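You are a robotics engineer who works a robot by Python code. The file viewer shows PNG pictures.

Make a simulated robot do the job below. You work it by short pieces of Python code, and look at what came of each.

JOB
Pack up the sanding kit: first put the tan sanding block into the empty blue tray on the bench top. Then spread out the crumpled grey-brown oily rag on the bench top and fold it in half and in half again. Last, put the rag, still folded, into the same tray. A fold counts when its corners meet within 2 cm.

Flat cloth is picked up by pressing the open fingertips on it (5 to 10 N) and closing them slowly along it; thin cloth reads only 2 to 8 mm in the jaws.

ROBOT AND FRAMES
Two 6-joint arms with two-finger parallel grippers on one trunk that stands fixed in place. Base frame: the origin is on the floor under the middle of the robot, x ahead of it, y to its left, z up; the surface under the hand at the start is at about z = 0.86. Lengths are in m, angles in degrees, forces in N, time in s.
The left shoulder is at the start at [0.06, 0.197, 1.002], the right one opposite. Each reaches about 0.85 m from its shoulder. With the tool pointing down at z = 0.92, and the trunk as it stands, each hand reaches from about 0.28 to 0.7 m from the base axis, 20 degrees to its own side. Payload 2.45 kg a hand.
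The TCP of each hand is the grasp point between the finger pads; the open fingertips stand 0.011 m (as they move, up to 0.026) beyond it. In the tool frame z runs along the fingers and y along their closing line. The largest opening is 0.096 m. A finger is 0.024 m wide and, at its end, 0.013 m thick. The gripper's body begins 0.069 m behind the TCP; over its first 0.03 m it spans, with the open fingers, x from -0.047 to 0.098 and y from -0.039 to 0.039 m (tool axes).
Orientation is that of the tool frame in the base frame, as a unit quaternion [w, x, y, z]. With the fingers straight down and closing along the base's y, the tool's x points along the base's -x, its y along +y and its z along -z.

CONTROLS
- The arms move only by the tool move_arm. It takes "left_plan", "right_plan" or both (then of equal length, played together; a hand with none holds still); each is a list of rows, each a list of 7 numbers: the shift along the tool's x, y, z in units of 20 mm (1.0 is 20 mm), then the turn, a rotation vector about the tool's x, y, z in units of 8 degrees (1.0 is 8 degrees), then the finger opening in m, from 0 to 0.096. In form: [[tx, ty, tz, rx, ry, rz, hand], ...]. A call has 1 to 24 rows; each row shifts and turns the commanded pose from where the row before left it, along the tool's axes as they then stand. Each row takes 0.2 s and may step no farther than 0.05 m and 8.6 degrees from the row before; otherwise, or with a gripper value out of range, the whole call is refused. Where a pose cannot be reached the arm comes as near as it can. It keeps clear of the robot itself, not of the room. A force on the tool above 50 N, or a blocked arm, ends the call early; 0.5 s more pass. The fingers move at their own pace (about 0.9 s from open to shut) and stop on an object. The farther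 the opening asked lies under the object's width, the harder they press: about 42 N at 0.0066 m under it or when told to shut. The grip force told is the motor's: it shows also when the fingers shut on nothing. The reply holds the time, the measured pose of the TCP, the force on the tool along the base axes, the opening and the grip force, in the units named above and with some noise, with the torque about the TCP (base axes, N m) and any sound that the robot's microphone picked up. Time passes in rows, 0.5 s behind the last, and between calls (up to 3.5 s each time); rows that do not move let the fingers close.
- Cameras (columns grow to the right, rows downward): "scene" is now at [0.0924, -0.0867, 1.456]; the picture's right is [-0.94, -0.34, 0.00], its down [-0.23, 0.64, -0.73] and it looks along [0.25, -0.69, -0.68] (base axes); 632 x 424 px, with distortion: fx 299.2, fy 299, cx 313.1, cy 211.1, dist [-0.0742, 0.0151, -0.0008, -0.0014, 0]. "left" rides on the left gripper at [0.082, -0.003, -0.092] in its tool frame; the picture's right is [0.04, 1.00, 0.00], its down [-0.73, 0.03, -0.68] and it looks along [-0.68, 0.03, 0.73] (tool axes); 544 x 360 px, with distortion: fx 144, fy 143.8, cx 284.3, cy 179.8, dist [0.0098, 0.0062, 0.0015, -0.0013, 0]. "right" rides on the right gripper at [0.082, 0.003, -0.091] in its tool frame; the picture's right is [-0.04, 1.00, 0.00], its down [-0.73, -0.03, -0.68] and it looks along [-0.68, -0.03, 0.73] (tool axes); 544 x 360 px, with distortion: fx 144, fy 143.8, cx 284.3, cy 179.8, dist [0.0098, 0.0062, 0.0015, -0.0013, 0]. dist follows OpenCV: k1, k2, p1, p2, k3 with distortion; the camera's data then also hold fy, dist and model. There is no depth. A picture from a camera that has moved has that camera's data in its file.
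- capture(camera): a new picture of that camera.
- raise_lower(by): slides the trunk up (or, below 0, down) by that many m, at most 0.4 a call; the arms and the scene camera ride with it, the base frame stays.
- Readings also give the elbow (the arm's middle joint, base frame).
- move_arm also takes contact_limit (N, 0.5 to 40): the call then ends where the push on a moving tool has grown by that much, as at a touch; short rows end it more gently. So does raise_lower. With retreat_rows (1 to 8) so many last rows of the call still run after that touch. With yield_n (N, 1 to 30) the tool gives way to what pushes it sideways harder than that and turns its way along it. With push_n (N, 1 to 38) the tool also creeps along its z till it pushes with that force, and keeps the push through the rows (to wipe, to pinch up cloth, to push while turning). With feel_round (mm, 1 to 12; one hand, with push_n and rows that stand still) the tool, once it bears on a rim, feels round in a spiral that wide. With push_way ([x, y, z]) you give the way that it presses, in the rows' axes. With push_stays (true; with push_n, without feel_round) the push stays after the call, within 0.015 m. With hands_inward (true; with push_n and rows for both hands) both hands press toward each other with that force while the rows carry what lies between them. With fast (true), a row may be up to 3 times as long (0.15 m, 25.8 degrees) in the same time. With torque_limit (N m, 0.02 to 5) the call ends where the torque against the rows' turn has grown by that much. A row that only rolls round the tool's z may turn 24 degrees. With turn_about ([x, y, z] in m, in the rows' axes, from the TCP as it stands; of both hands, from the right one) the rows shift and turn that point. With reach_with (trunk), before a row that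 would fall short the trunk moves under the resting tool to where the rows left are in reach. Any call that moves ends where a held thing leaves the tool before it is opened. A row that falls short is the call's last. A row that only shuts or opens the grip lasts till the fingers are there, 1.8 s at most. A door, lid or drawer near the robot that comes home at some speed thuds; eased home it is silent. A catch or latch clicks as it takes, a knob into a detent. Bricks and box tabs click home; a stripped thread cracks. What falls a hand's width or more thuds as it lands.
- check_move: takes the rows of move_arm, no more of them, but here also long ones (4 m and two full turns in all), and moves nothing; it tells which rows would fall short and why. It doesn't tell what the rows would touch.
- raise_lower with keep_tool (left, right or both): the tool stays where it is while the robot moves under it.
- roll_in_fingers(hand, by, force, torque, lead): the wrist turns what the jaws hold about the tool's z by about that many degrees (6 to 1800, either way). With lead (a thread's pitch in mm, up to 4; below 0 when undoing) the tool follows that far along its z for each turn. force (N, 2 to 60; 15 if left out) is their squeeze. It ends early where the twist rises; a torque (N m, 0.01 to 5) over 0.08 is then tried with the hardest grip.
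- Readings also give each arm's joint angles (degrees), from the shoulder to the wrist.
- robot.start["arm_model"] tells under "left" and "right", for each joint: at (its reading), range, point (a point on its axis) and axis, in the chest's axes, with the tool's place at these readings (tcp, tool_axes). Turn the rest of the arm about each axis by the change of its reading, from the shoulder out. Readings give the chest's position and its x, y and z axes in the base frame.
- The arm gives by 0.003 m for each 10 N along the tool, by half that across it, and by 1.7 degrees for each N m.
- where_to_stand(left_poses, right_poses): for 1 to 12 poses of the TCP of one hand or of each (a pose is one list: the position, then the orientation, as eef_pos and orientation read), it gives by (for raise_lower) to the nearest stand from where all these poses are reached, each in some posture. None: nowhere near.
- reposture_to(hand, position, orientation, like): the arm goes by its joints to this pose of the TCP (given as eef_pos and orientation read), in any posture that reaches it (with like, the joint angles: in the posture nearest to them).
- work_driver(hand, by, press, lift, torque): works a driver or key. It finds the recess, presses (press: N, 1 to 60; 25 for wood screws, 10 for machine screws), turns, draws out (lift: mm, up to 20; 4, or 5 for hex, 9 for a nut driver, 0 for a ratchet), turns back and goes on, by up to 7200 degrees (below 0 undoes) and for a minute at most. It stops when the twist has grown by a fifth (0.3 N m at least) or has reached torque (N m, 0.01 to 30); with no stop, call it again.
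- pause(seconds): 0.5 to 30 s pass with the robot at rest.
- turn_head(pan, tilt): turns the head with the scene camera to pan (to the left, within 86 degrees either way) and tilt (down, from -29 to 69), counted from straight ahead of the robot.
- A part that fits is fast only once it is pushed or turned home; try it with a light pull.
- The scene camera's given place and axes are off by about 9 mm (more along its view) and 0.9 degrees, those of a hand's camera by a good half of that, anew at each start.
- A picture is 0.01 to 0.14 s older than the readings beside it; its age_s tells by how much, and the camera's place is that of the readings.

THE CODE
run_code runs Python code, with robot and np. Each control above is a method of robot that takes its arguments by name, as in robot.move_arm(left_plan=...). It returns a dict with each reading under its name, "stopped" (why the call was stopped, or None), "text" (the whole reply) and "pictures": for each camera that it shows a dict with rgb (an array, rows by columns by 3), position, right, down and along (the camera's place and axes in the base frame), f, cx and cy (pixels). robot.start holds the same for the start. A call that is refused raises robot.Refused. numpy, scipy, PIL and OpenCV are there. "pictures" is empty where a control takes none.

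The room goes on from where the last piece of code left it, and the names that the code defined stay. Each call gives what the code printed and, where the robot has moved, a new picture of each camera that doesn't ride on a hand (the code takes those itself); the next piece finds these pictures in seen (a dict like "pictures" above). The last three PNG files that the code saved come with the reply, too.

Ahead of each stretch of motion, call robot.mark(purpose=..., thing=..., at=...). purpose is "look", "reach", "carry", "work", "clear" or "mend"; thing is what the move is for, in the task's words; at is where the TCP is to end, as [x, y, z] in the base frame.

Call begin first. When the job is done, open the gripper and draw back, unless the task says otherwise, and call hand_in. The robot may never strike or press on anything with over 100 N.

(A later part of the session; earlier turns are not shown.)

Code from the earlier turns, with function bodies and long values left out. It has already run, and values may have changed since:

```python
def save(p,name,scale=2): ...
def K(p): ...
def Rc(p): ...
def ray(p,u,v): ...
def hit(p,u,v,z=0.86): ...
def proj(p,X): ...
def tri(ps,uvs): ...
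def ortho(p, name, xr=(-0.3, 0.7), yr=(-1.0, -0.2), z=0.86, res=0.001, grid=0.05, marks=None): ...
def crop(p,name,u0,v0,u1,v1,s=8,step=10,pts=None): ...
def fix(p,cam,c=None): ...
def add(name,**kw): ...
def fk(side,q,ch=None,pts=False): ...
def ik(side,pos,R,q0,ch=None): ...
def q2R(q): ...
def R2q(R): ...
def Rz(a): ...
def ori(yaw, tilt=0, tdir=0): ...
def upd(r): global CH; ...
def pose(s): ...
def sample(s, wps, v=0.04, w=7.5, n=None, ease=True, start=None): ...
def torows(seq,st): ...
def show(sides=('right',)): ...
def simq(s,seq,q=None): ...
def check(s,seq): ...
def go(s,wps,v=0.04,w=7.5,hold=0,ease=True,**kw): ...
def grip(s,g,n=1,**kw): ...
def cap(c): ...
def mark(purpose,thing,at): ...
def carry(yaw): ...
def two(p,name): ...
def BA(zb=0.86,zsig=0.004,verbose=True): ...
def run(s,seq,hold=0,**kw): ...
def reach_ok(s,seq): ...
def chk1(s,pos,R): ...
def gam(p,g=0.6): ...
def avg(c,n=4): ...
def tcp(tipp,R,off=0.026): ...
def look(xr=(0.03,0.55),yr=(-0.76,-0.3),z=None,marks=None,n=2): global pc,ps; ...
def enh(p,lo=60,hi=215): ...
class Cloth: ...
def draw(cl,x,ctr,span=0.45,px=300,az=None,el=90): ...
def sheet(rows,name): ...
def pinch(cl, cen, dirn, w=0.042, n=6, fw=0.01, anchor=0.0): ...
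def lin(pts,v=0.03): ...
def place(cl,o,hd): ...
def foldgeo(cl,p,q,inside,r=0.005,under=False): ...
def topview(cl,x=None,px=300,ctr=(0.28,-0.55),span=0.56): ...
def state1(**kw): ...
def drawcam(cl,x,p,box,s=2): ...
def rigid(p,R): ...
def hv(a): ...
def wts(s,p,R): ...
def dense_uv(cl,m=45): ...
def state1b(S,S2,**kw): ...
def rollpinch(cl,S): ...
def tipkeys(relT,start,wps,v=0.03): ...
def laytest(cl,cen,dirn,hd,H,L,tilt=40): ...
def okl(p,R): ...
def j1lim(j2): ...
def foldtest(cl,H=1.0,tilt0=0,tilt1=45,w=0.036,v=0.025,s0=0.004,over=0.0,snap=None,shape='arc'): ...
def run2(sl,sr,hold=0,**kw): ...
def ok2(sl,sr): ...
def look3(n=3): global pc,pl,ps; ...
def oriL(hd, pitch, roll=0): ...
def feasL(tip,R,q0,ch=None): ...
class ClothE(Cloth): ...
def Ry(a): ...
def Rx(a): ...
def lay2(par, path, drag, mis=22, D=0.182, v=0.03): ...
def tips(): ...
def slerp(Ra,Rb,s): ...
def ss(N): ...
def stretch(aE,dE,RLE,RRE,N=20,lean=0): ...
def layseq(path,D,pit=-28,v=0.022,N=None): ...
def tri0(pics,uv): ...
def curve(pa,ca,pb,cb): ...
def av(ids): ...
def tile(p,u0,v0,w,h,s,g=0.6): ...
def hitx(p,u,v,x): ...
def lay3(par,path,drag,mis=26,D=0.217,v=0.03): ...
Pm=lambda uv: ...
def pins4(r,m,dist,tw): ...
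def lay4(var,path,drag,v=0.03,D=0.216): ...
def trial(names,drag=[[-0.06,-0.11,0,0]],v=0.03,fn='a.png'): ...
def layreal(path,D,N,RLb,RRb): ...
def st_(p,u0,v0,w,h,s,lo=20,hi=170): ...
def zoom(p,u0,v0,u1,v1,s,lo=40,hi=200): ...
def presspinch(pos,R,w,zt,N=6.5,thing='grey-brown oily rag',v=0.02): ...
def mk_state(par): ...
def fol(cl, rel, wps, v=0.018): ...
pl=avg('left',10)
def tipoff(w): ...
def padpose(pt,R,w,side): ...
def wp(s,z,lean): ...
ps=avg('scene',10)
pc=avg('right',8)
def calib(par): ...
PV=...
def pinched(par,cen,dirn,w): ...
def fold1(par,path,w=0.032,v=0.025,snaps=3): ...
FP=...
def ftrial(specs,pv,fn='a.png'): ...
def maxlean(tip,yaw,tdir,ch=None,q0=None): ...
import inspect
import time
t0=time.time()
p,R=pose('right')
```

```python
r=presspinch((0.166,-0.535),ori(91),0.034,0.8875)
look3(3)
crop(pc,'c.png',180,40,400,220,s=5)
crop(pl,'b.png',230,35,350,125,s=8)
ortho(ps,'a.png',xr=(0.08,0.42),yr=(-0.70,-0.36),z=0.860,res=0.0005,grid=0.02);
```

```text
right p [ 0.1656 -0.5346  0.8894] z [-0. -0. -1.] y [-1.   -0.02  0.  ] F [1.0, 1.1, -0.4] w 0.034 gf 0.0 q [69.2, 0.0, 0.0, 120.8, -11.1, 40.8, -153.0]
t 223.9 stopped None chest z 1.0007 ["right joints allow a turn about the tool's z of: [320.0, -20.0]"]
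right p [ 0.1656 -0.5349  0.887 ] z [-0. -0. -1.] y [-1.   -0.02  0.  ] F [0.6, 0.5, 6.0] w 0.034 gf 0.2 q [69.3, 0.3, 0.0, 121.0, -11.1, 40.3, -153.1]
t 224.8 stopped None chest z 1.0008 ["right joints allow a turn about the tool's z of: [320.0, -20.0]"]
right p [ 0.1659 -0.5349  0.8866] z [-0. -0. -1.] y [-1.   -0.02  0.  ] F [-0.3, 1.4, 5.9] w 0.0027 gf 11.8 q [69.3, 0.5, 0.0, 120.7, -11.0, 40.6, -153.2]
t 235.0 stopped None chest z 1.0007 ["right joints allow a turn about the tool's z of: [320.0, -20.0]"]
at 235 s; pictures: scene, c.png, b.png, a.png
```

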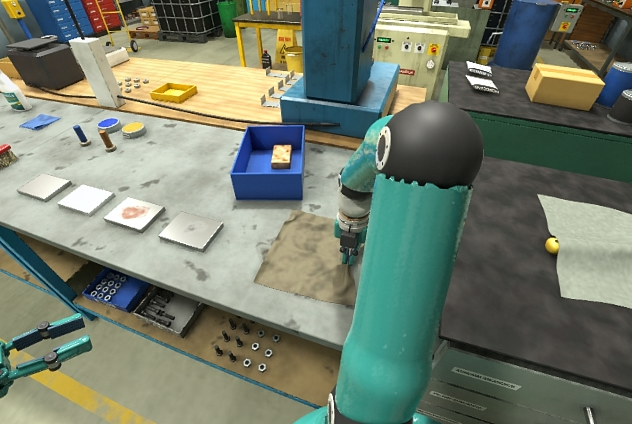

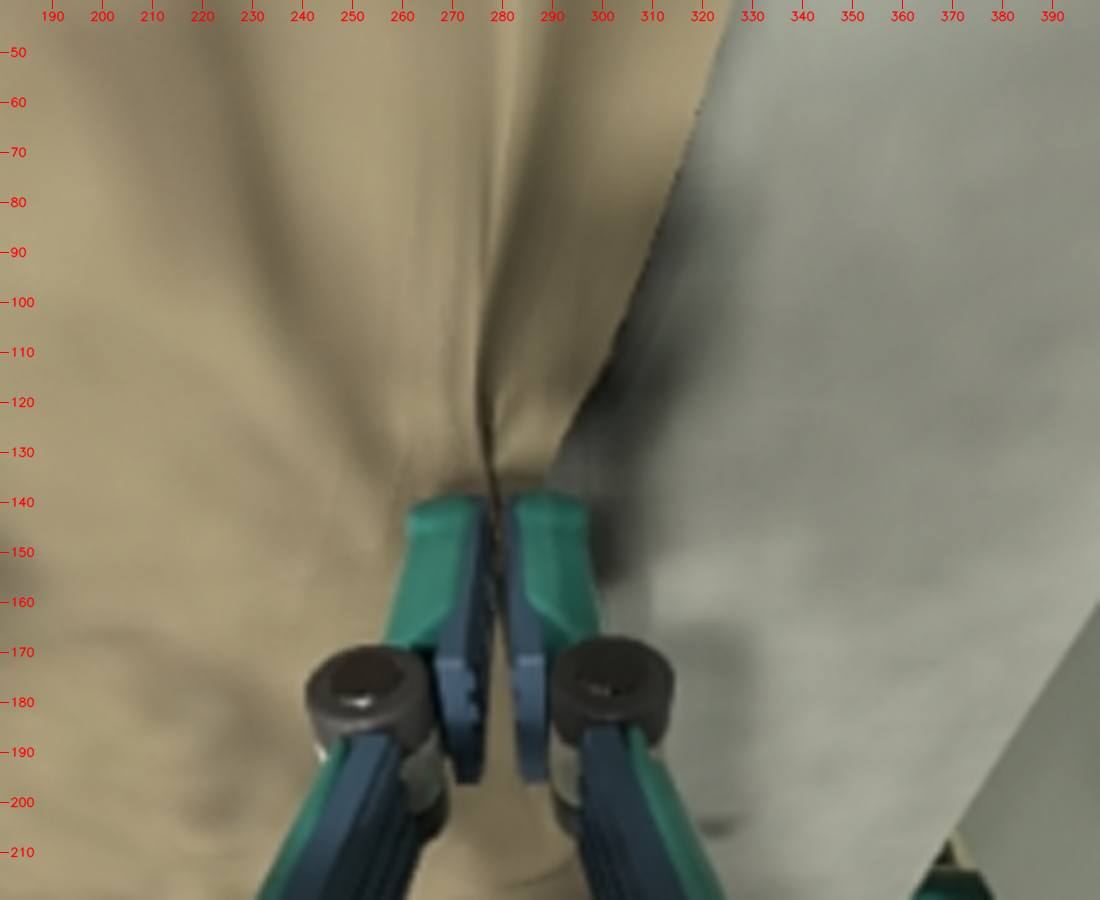

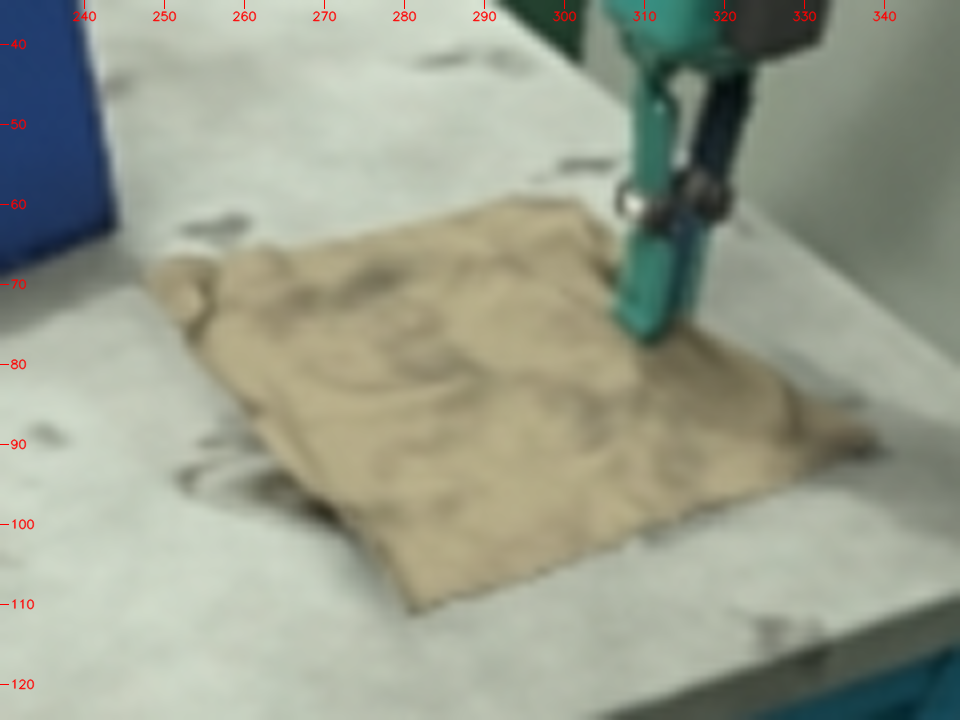

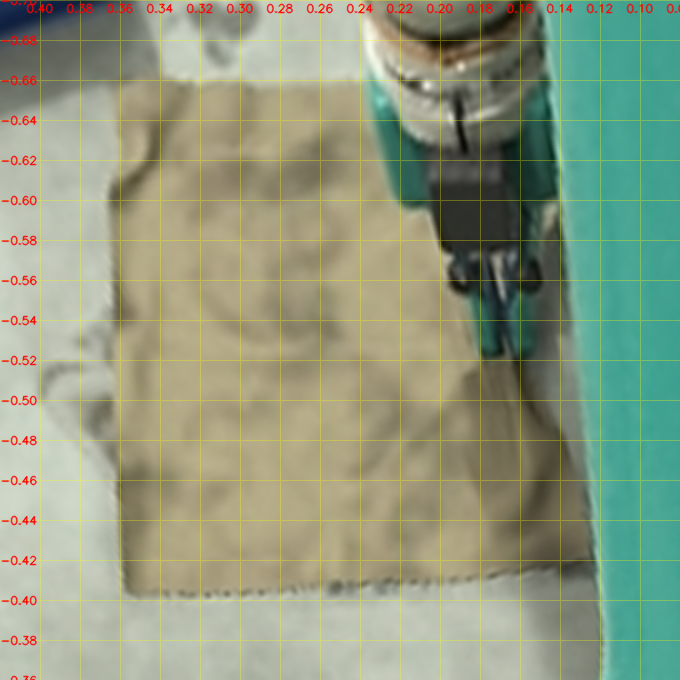

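```python
ZT=0.8605
def fw(x,y,h,lean,g=0.0,yaw=91):
    R=ori(yaw,lean,yaw+90); return (tcp([x,y,ZT+h],R),R,g)
wps=[fw(0.170,-0.535,0.020,28),fw(0.192,-0.5345,0.036,60),fw(0.245,-0.5335,0.038,62),fw(0.30,-0.532,0.029,55),fw(0.335,-0.531,0.016,50)]
seq=sample('right',wps,v=0.02,w=6)
print(len(seq)); print(reach_ok('right',seq))
try: print(simq('right',seq))
except Exception as e: print(e)
crop(pc,'c.png',240,90,320,200,s=9)
```

```text
19
True
[[  66.81338553    1.14392385    0.          119.89997828  -16.20671132   42.79890735 -146.9508891     0.        ]
 [  62.49371997    2.63253007    0.          117.79611569  -23.71632624   48.24172042 -137.76494731    0.        ]
 [  58.52918676    4.70033523    0.          115.491204    -29.32195262   54.19214206 -130.66027491    0.        ]
 [  54.99376988    7.2792382     0.          113.02055463  -33.52109149   60.31932284 -125.15228049    0.        ]
 [  51.92362876   10.29995856    0.          110.41723183  -36.72490401   66.41415976 -120.83612793    0.        ]
 [  49.32447307   13.65743518    0.          107.71633578  -39.23724128   72.37950792 -117.44946864    0.        ]
 [  47.15000549   17.22942258    0.          104.91143971  -41.25441068   78.24177046 -114.80014101    0.        ]
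 [  45.32082345   21.00217298    0.          101.94784467  -42.91787157   84.02887035 -112.72321242    0.        ]
 [  43.76674899   24.97700847    0.           98.74948975  -44.32976086   89.78891033 -111.12575896    0.        ]
 [  42.42695277   29.16558235    0.           95.21836596  -45.57519456   95.5847892  -109.9693238     0.        ]
 [  41.277795     32.69927715    0.           91.69816497  -46.27211204  100.23108016 -109.49138652    0.        ]
 [  39.74851547   35.24103847    0.           87.43730467  -45.75055545  103.02863481 -109.90107857    0.        ]
 [  38.03226367   38.45581701    0.           81.87307057  -45.28596779  106.40287129 -110.64061222    0.        ]
 [  36.66246554   40.5095409     0.           77.28114051  -44.47920499  107.97281426 -111.49956942    0.        ]
 [  35.48914468   41.98454835    0.           73.23548847  -43.29437796  108.19685578 -112.2692897     0.        ]
 [  34.43740594   43.65824934    0.           69.06787057  -42.16347764  108.33683158 -112.98562616    0.        ]
 [  33.53760371   45.41166482    0.           64.96854974  -41.01053327  108.15668204 -113.61277566    0.        ]
 [  33.00867272   46.78749927    0.           62.12070055  -40.2047254   107.83739282 -113.97043604    0.        ]
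 [  32.79969992   47.40181768    0.           60.89400582  -39.86277424  107.68040197 -114.11723269    0.        ]]
at 235 s; pictures: scene, c.png
```

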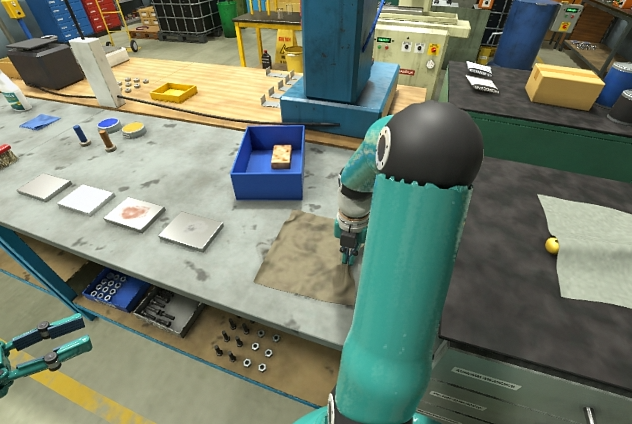

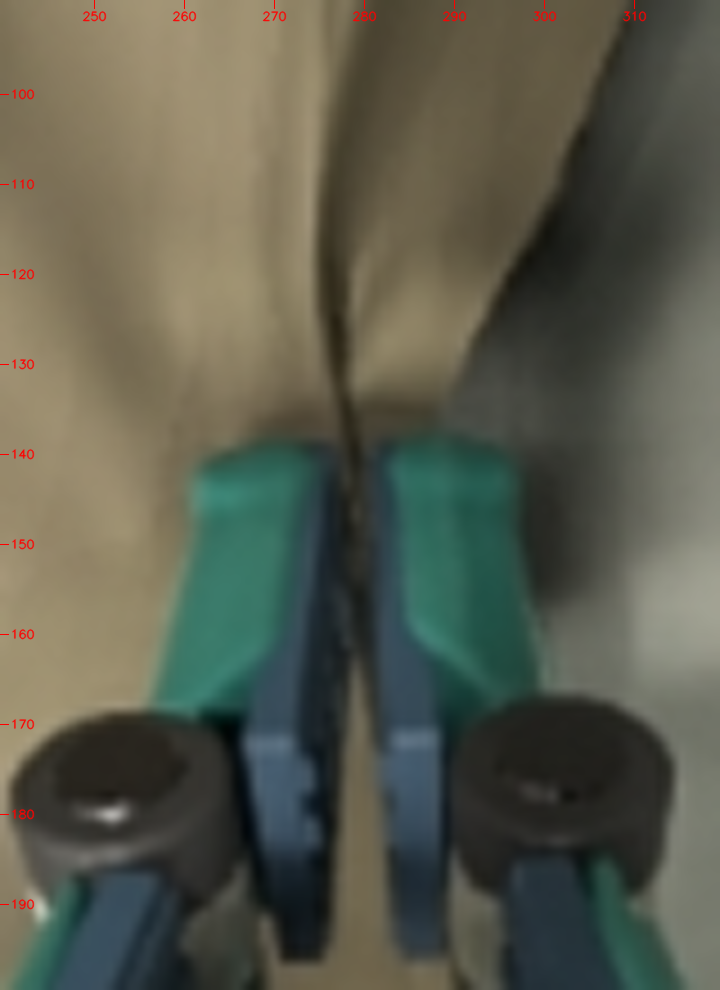

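```python
mark('work','grey-brown oily rag',seq[-1][0])
r=run('right',seq[:11])
def views(tag=''):
    look3(3)
    crop(pc,'c.png',0,0,544,260,s=3,step=20)
    crop(pl,'b.png',230,35,350,125,s=8)
    ortho(ps,'a.png',xr=(0.08,0.42),yr=(-0.70,-0.36),z=0.862,res=0.0005,grid=0.02);
views()
```

```text
right p [ 0.2182 -0.5345  0.9067] z [-0.87 -0.02 -0.49] y [-0.49 -0.01  0.87] F [0.1, 0.1, -0.4] w 0.0027 gf 11.1 q [41.3, 32.9, 0.0, 91.7, -46.4, 100.1, -109.5]
t 237.7 stopped None chest z 1.0007 ["right joints allow a turn about the tool's z of: [280.0, -60.0]"]
at 238 s; pictures: scene, c.png, b.png, a.png
```

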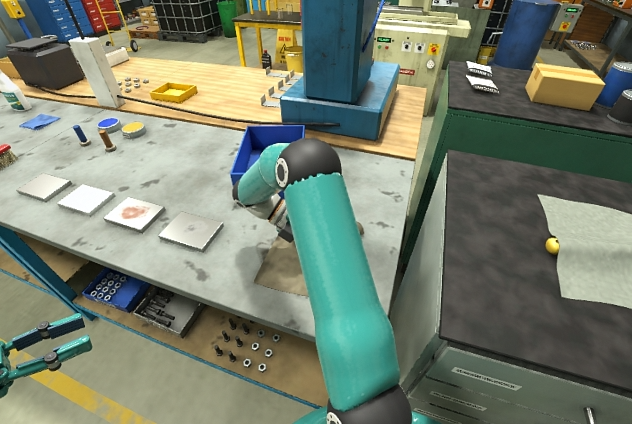

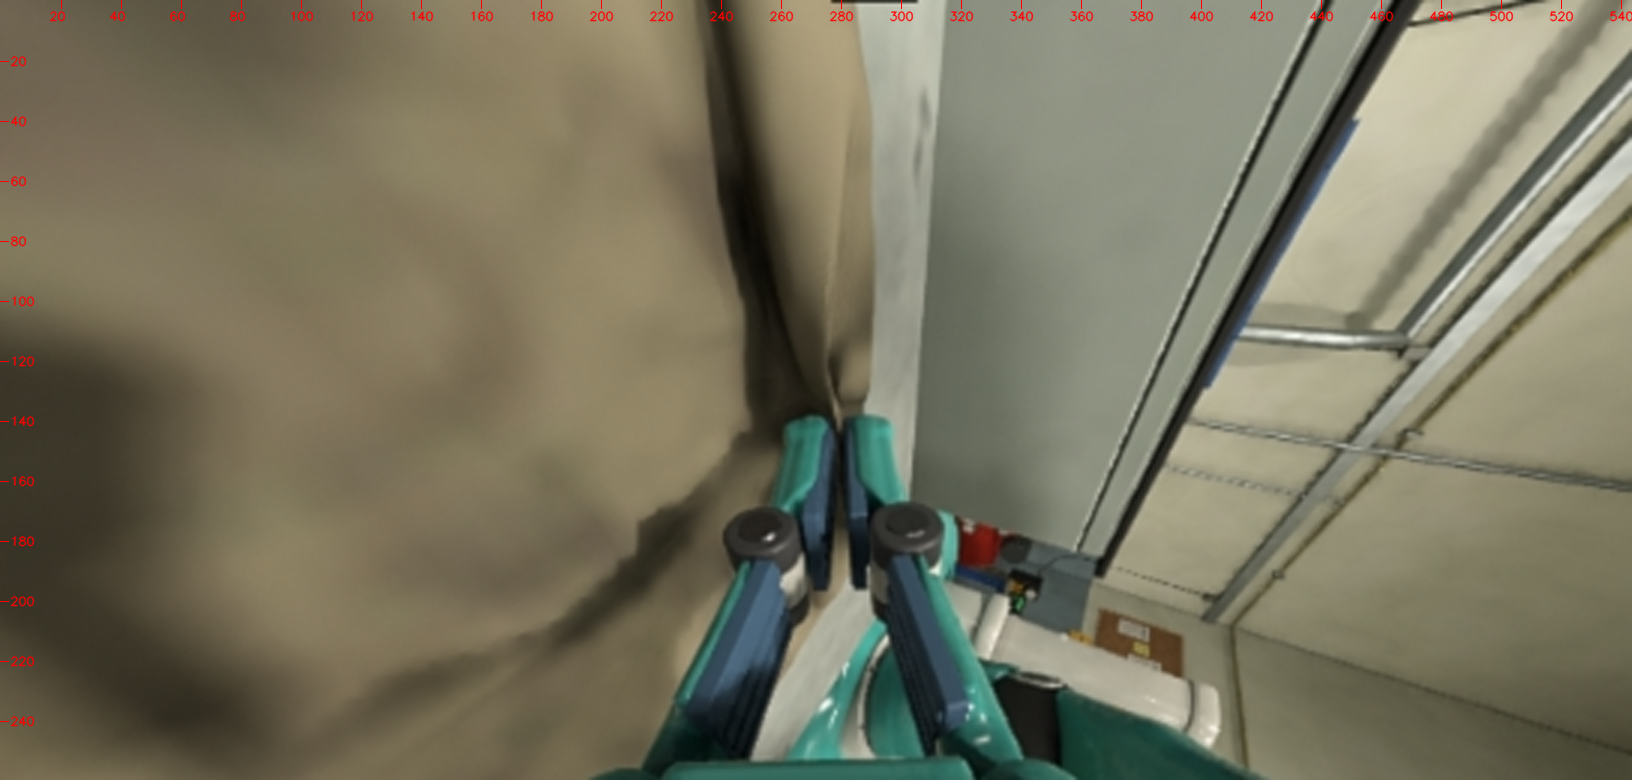

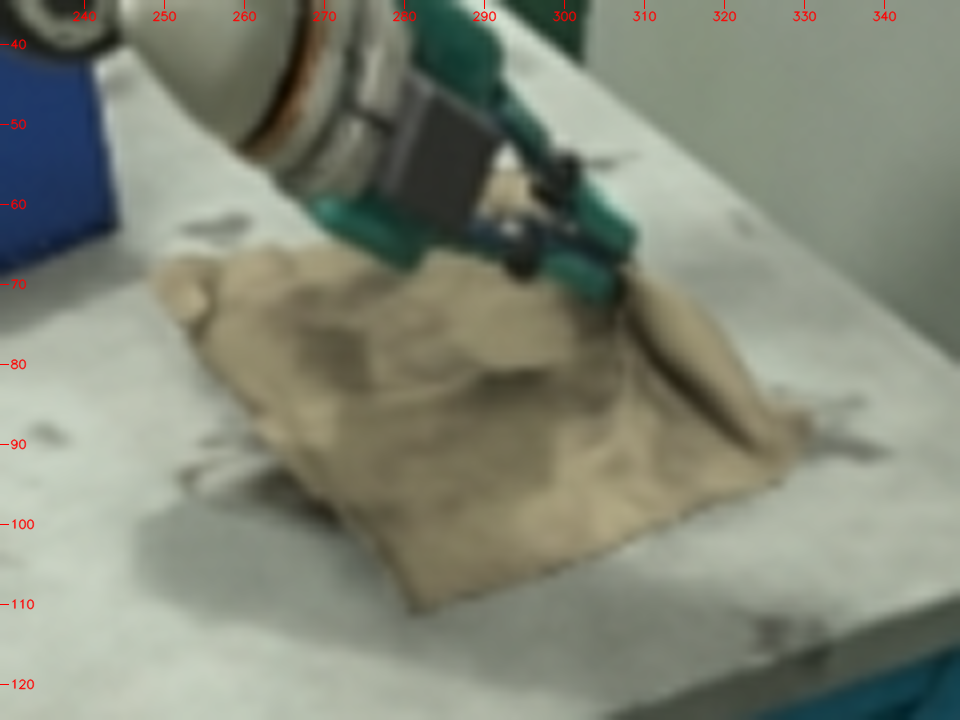

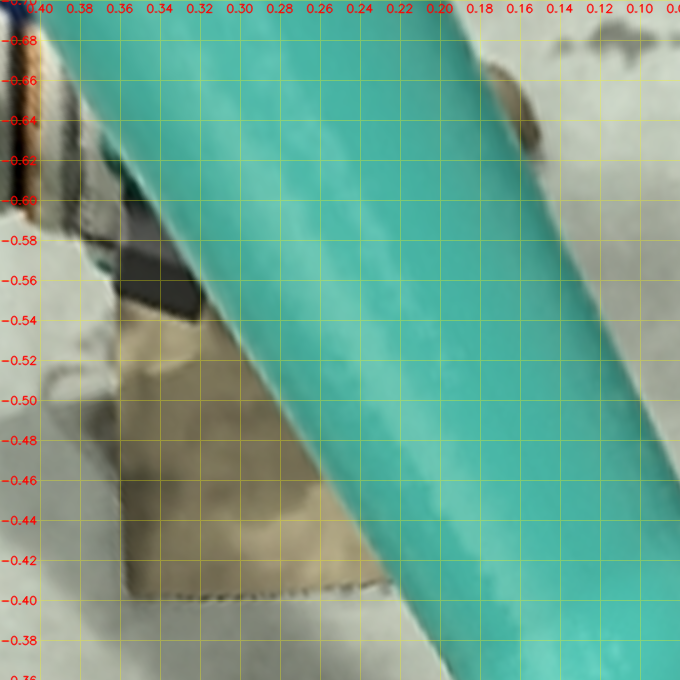

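```python
r=run('right',seq[11:14])
views()
print(pose('right')[0]+pose('right')[1][:,2]*0.026)
```

```text
right p [ 0.2811 -0.5329  0.9108] z [-0.87 -0.01 -0.49] y [-0.49 -0.01  0.87] F [0.2, -0.4, 0.1] w 0.0027 gf 11.7 q [36.5, 40.3, 0.0, 77.1, -44.4, 108.3, -111.7]
t 238.7 stopped None chest z 1.0007 ["right joints allow a turn about the tool's z of: [280.0, -60.0]"]
[ 0.25845924 -0.53326276  0.8980225 ]
at 239 s; pictures: scene, c.png, b.png, a.png
```

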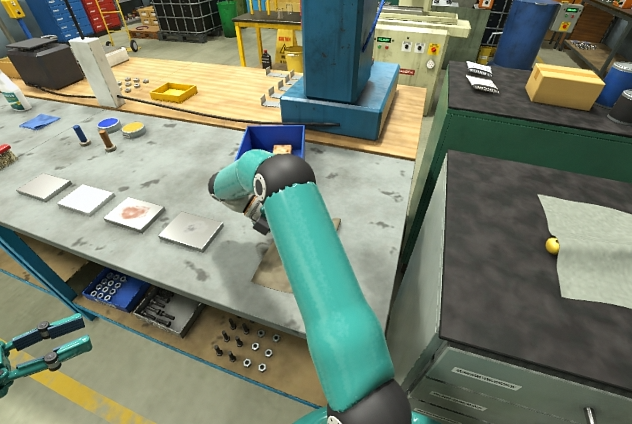

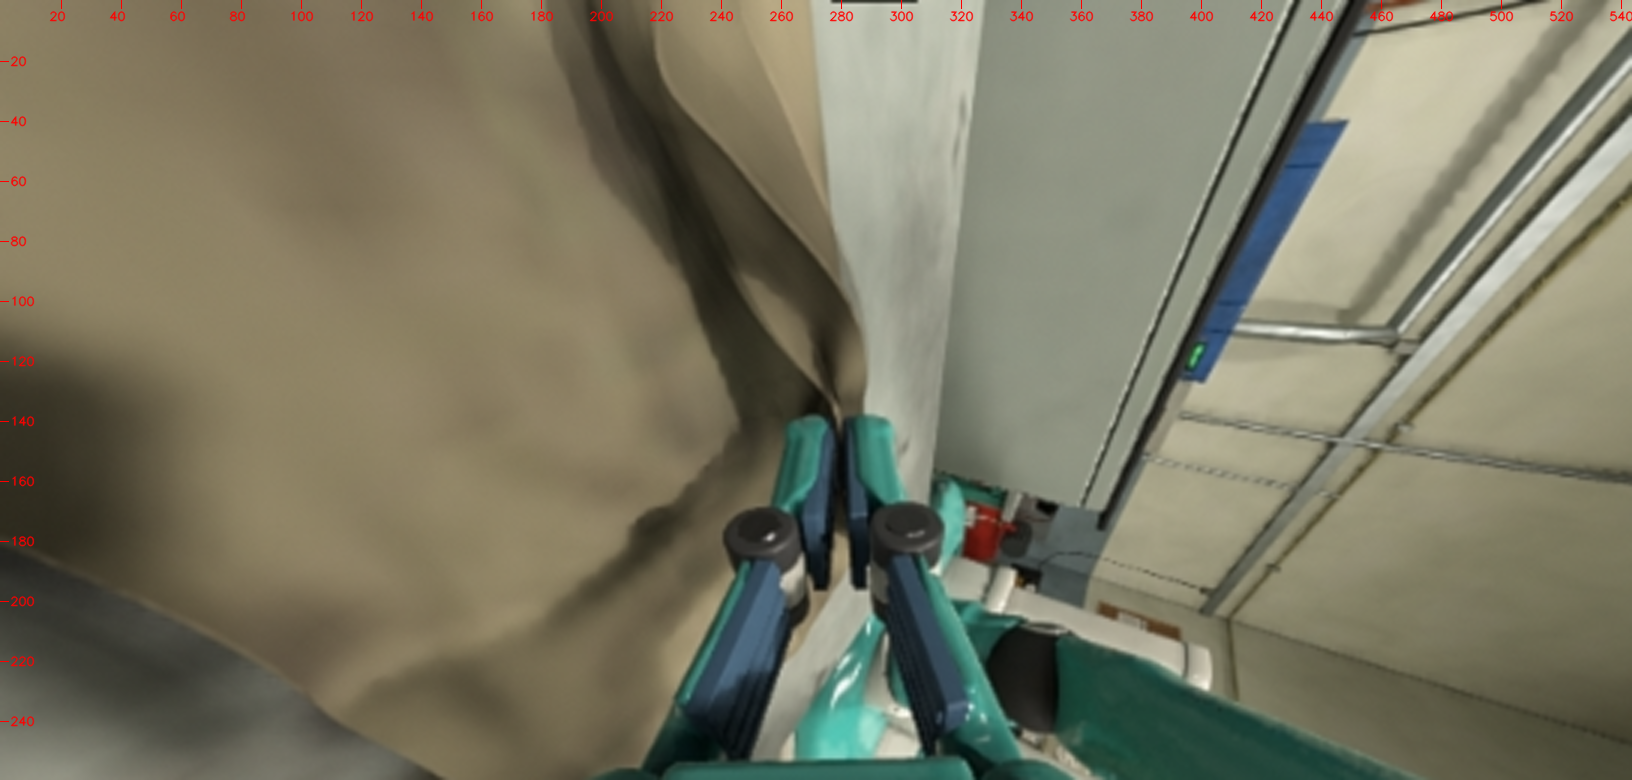

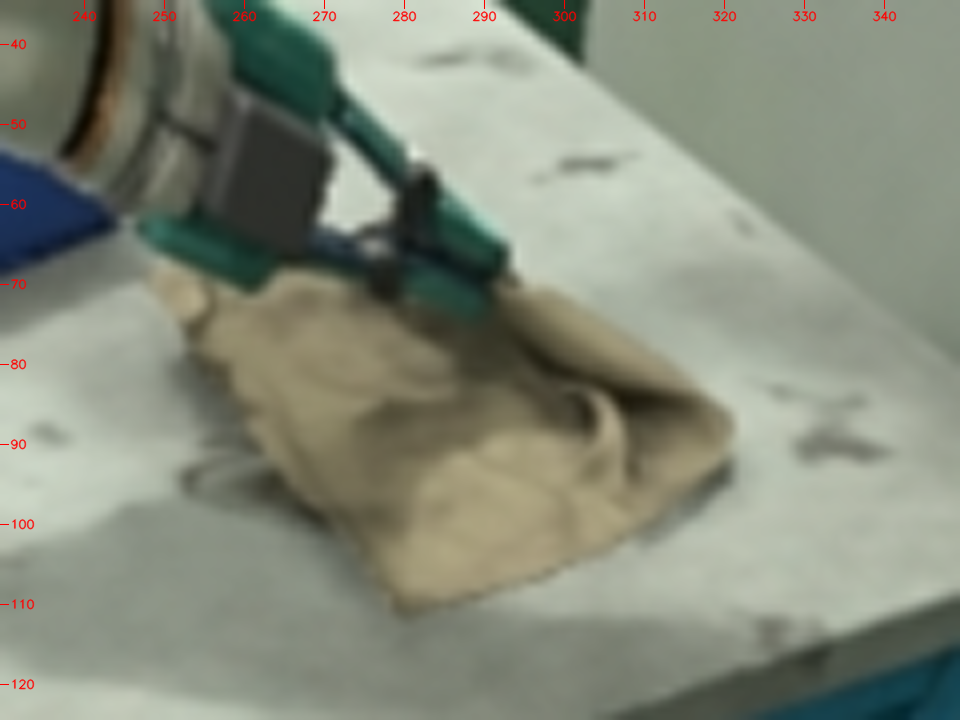

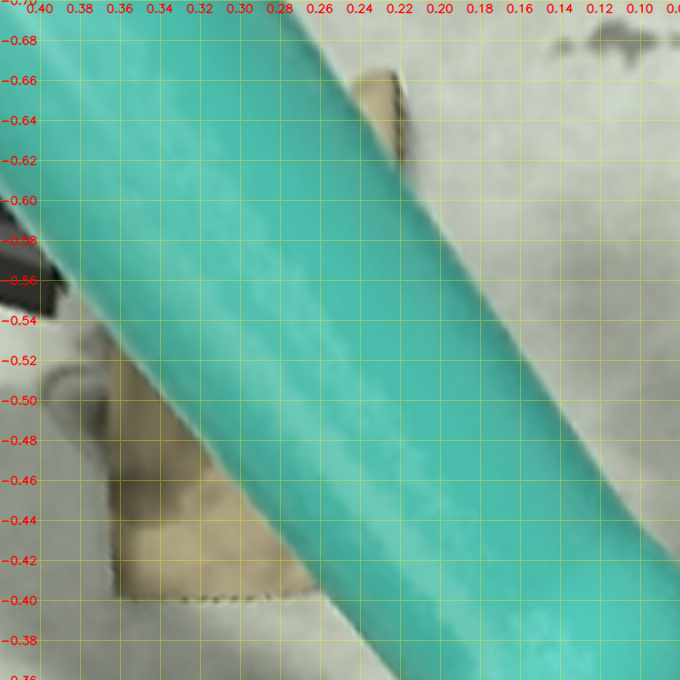

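```python
pl=avg('left',12); pc=avg('right',6)
crop(enh(pl) if False else pl,'b.png',270,55,335,115,s=14,step=5)
crop(gam(pc,0.7),'c.png',120,0,360,300,s=4,step=20)
ps=avg('scene',4); crop(ps,'a.png',230,170,390,320,s=6)
```

```text
at 239 s; pictures: b.png, c.png, a.png
```

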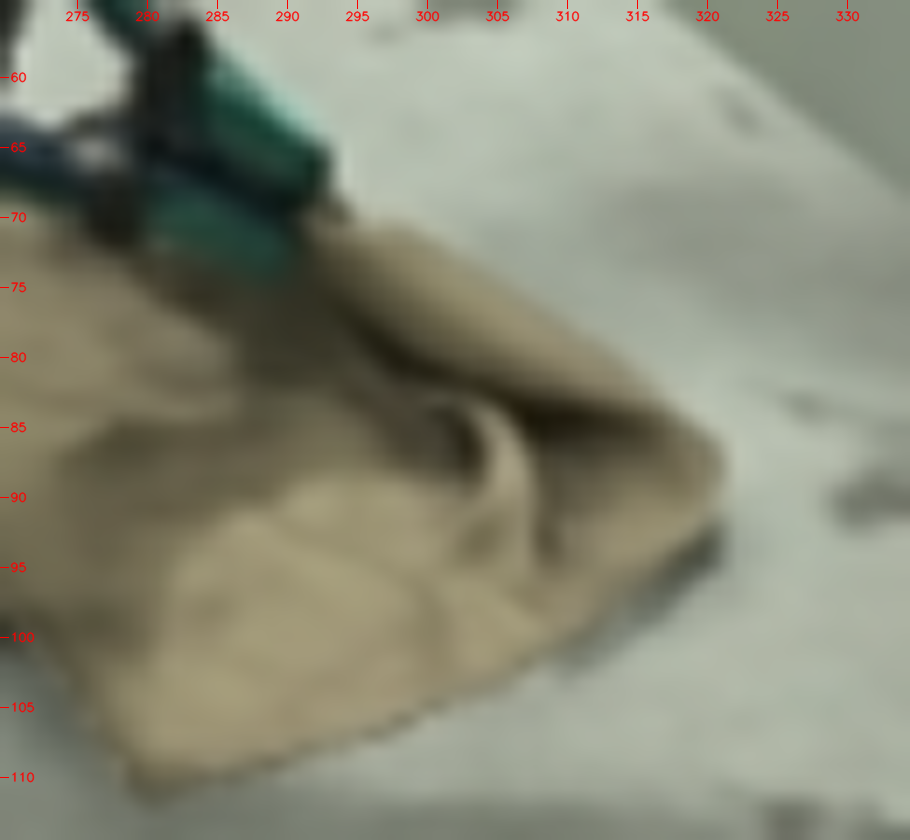

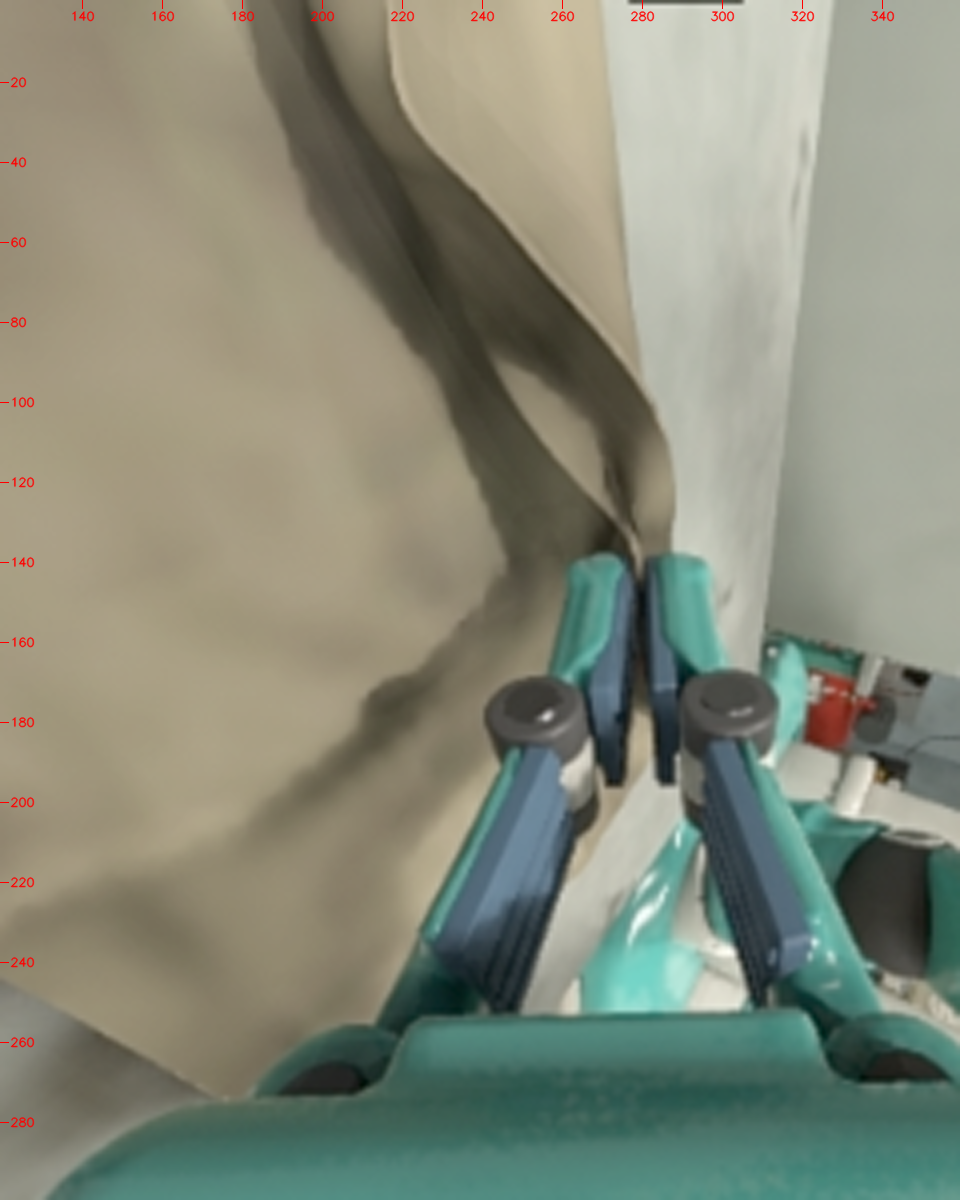

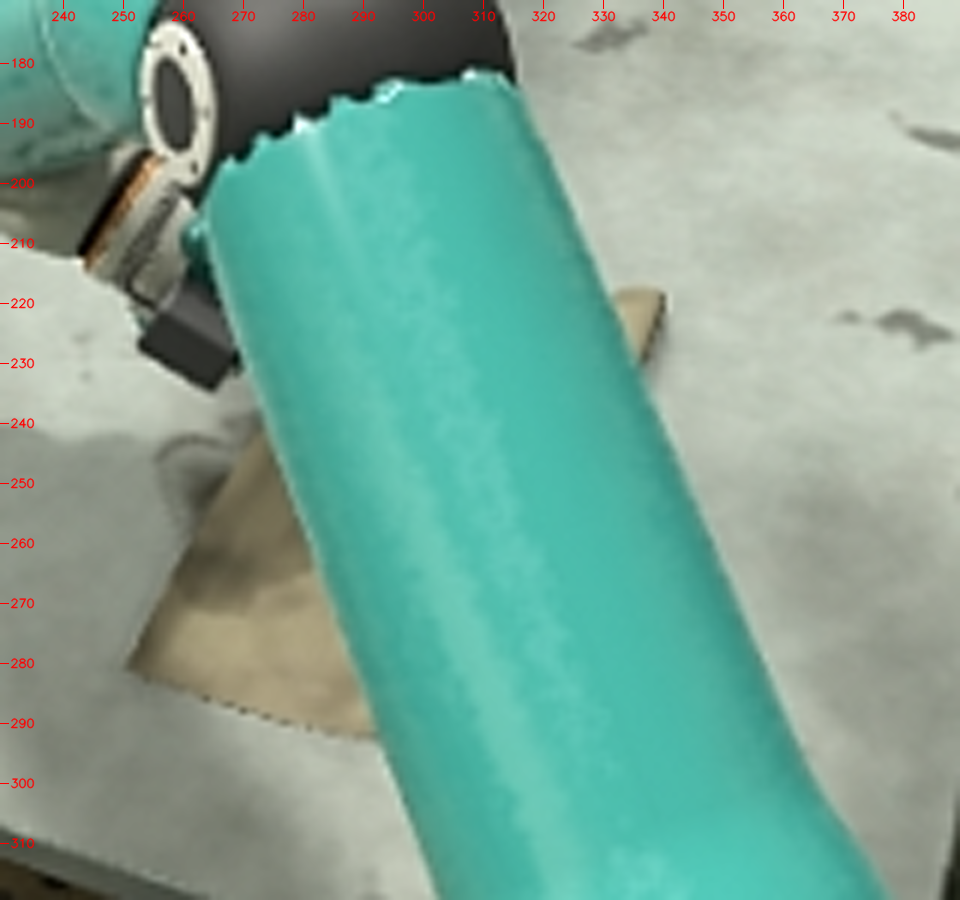

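```python
print(hit(pl,305,88,0.868),hit(pl,321,90,0.87),hit(pl,280,111.5,0.86))
s2=sample('right',[fw(0.28,-0.5325,0.041,58),fw(0.305,-0.532,0.039,55)],v=0.018,w=6,ease=False)
r=run('right',s2)
views()
```

```text
[ 0.23418326 -0.47138928  0.868     ] [ 0.19440274 -0.43767818  0.87      ] [ 0.35800462 -0.40872117  0.86      ]
right p [ 0.325  -0.5326  0.9145] z [-0.82 -0.01 -0.57] y [-0.57 -0.01  0.82] F [-0.5, 0.2, -0.8] w 0.0027 gf 12.3 q [33.8, 43.5, 0.0, 66.8, -42.2, 110.0, -114.3]
t 240.4 stopped None chest z 1.0007 ["right joints allow a turn about the tool's z of: [280.0, -50.0]"]
at 240 s; pictures: scene, c.png, b.png, a.png
```

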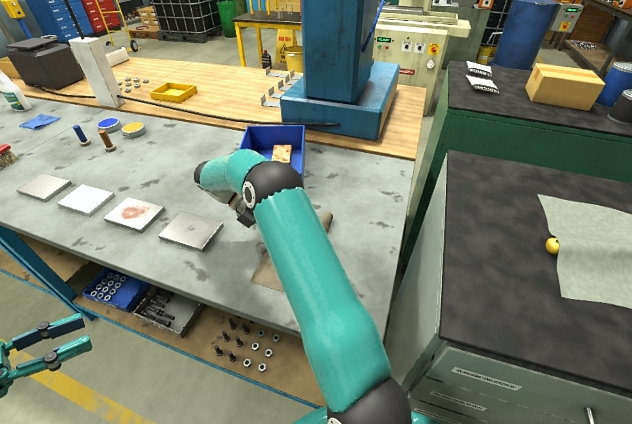

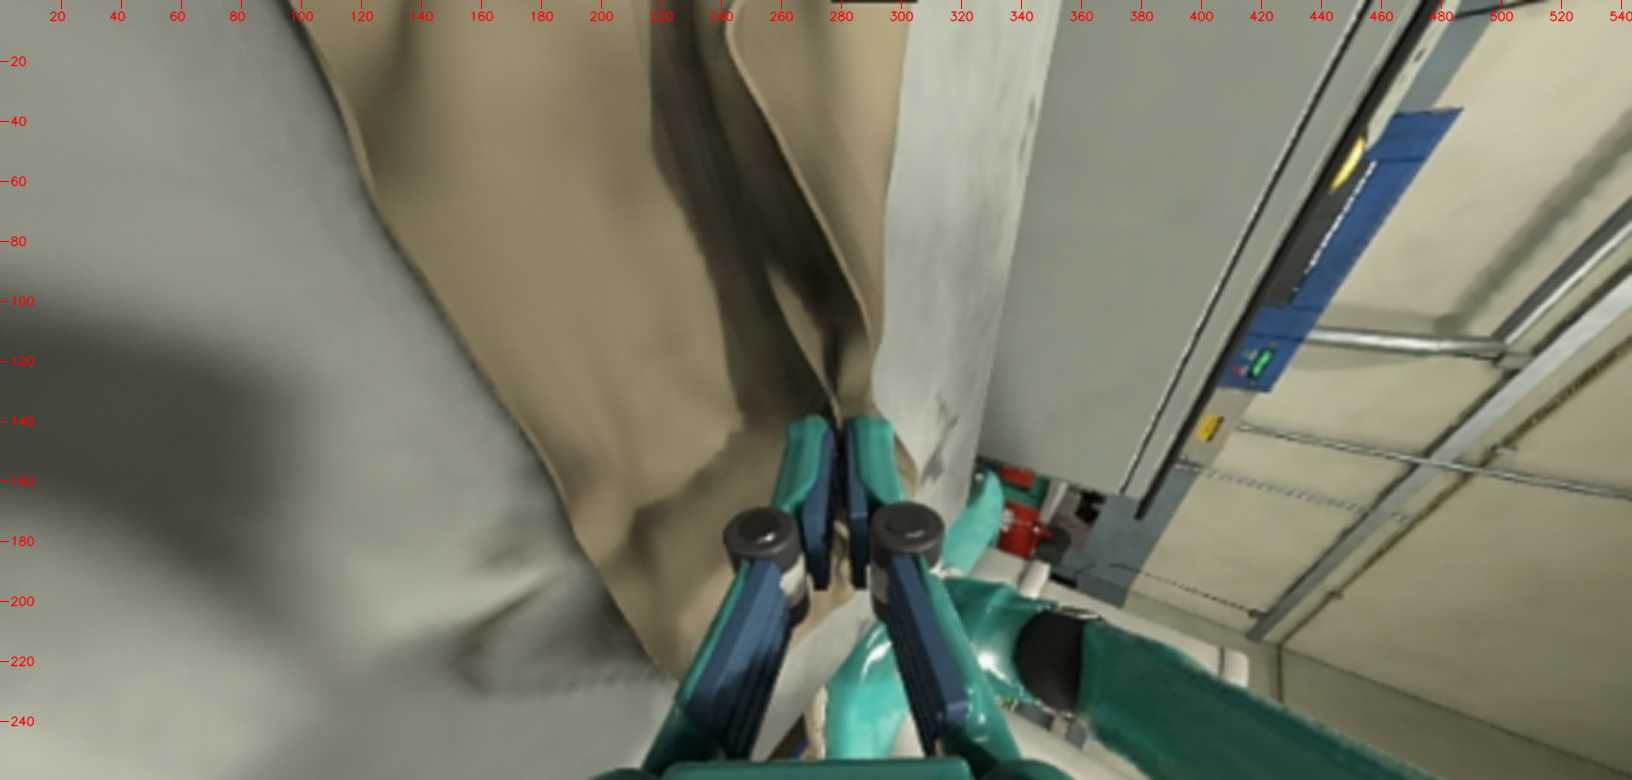

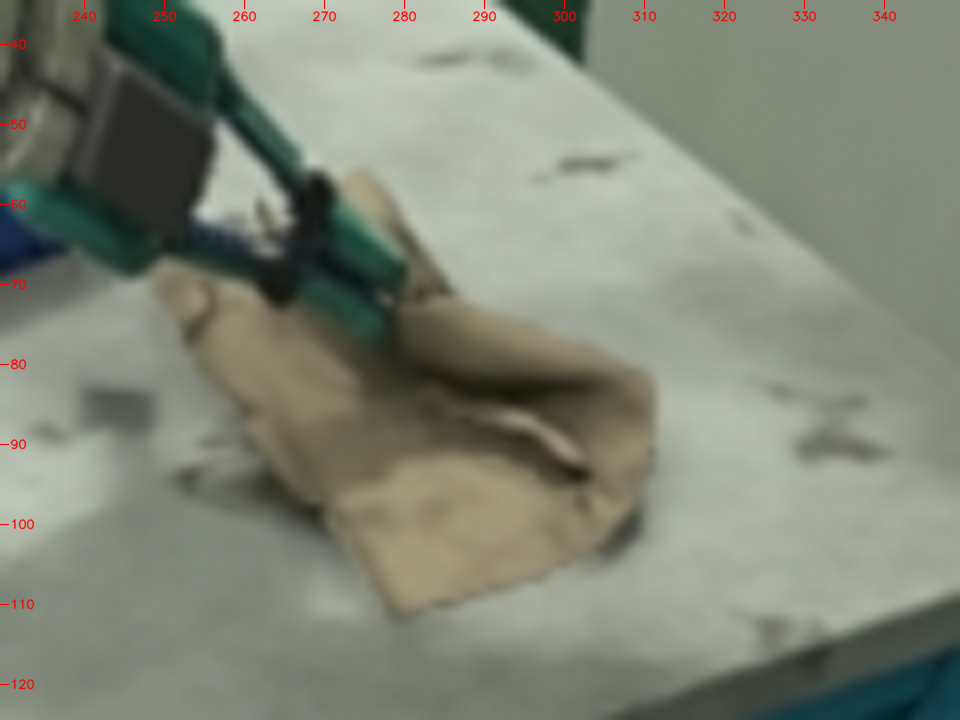

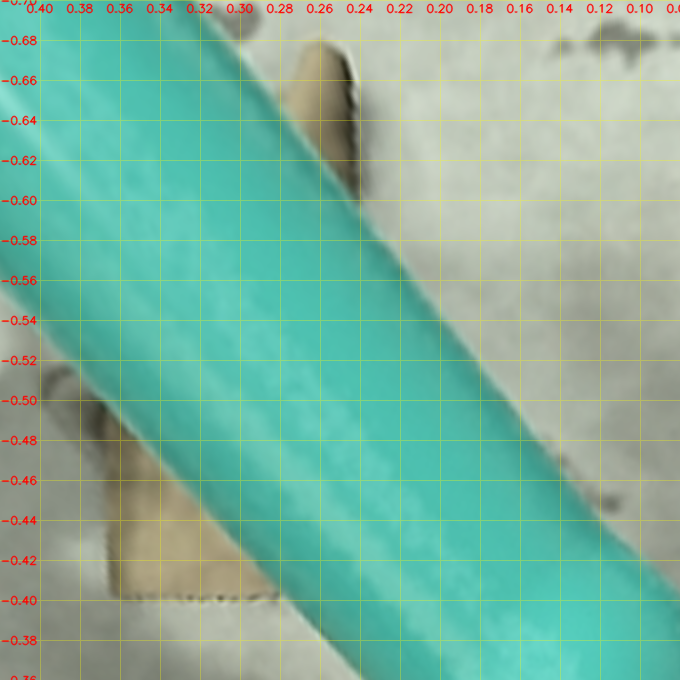

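```python
pl=avg('left',12); pc=avg('right',6); ps=avg('scene',4)
crop(enh(pl,20,215),'b.png',240,50,320,118,s=13,step=5)
crop(gam(pc,0.7),'c.png',80,0,340,260,s=4,step=20)
crop(ps,'a.png',230,190,360,310,s=7)
for uv,z in [((311,82),0.89),((311,90),0.875),((307,100),0.862),((302,94),0.865),((290,86),0.87),((275,56),0.885),((279.5,111.8),0.86)]: print(uv,hit(pl,*uv,z).round(3))
print(pl['position'])
```

```text
(311, 82) [ 0.224 -0.459  0.89 ]
(311, 90) [ 0.23  -0.444  0.875]
(307, 100) [ 0.257 -0.421  0.862]
(302, 94) [ 0.257 -0.451  0.865]
(290, 86) [ 0.276 -0.498  0.87 ]
(275, 56) [ 0.246 -0.668  0.885]
(279.5, 111.8) [ 0.36  -0.408  0.86 ]
[ 0.53498725 -0.07268239  1.13010743]
at 240 s; pictures: b.png, c.png, a.png
```

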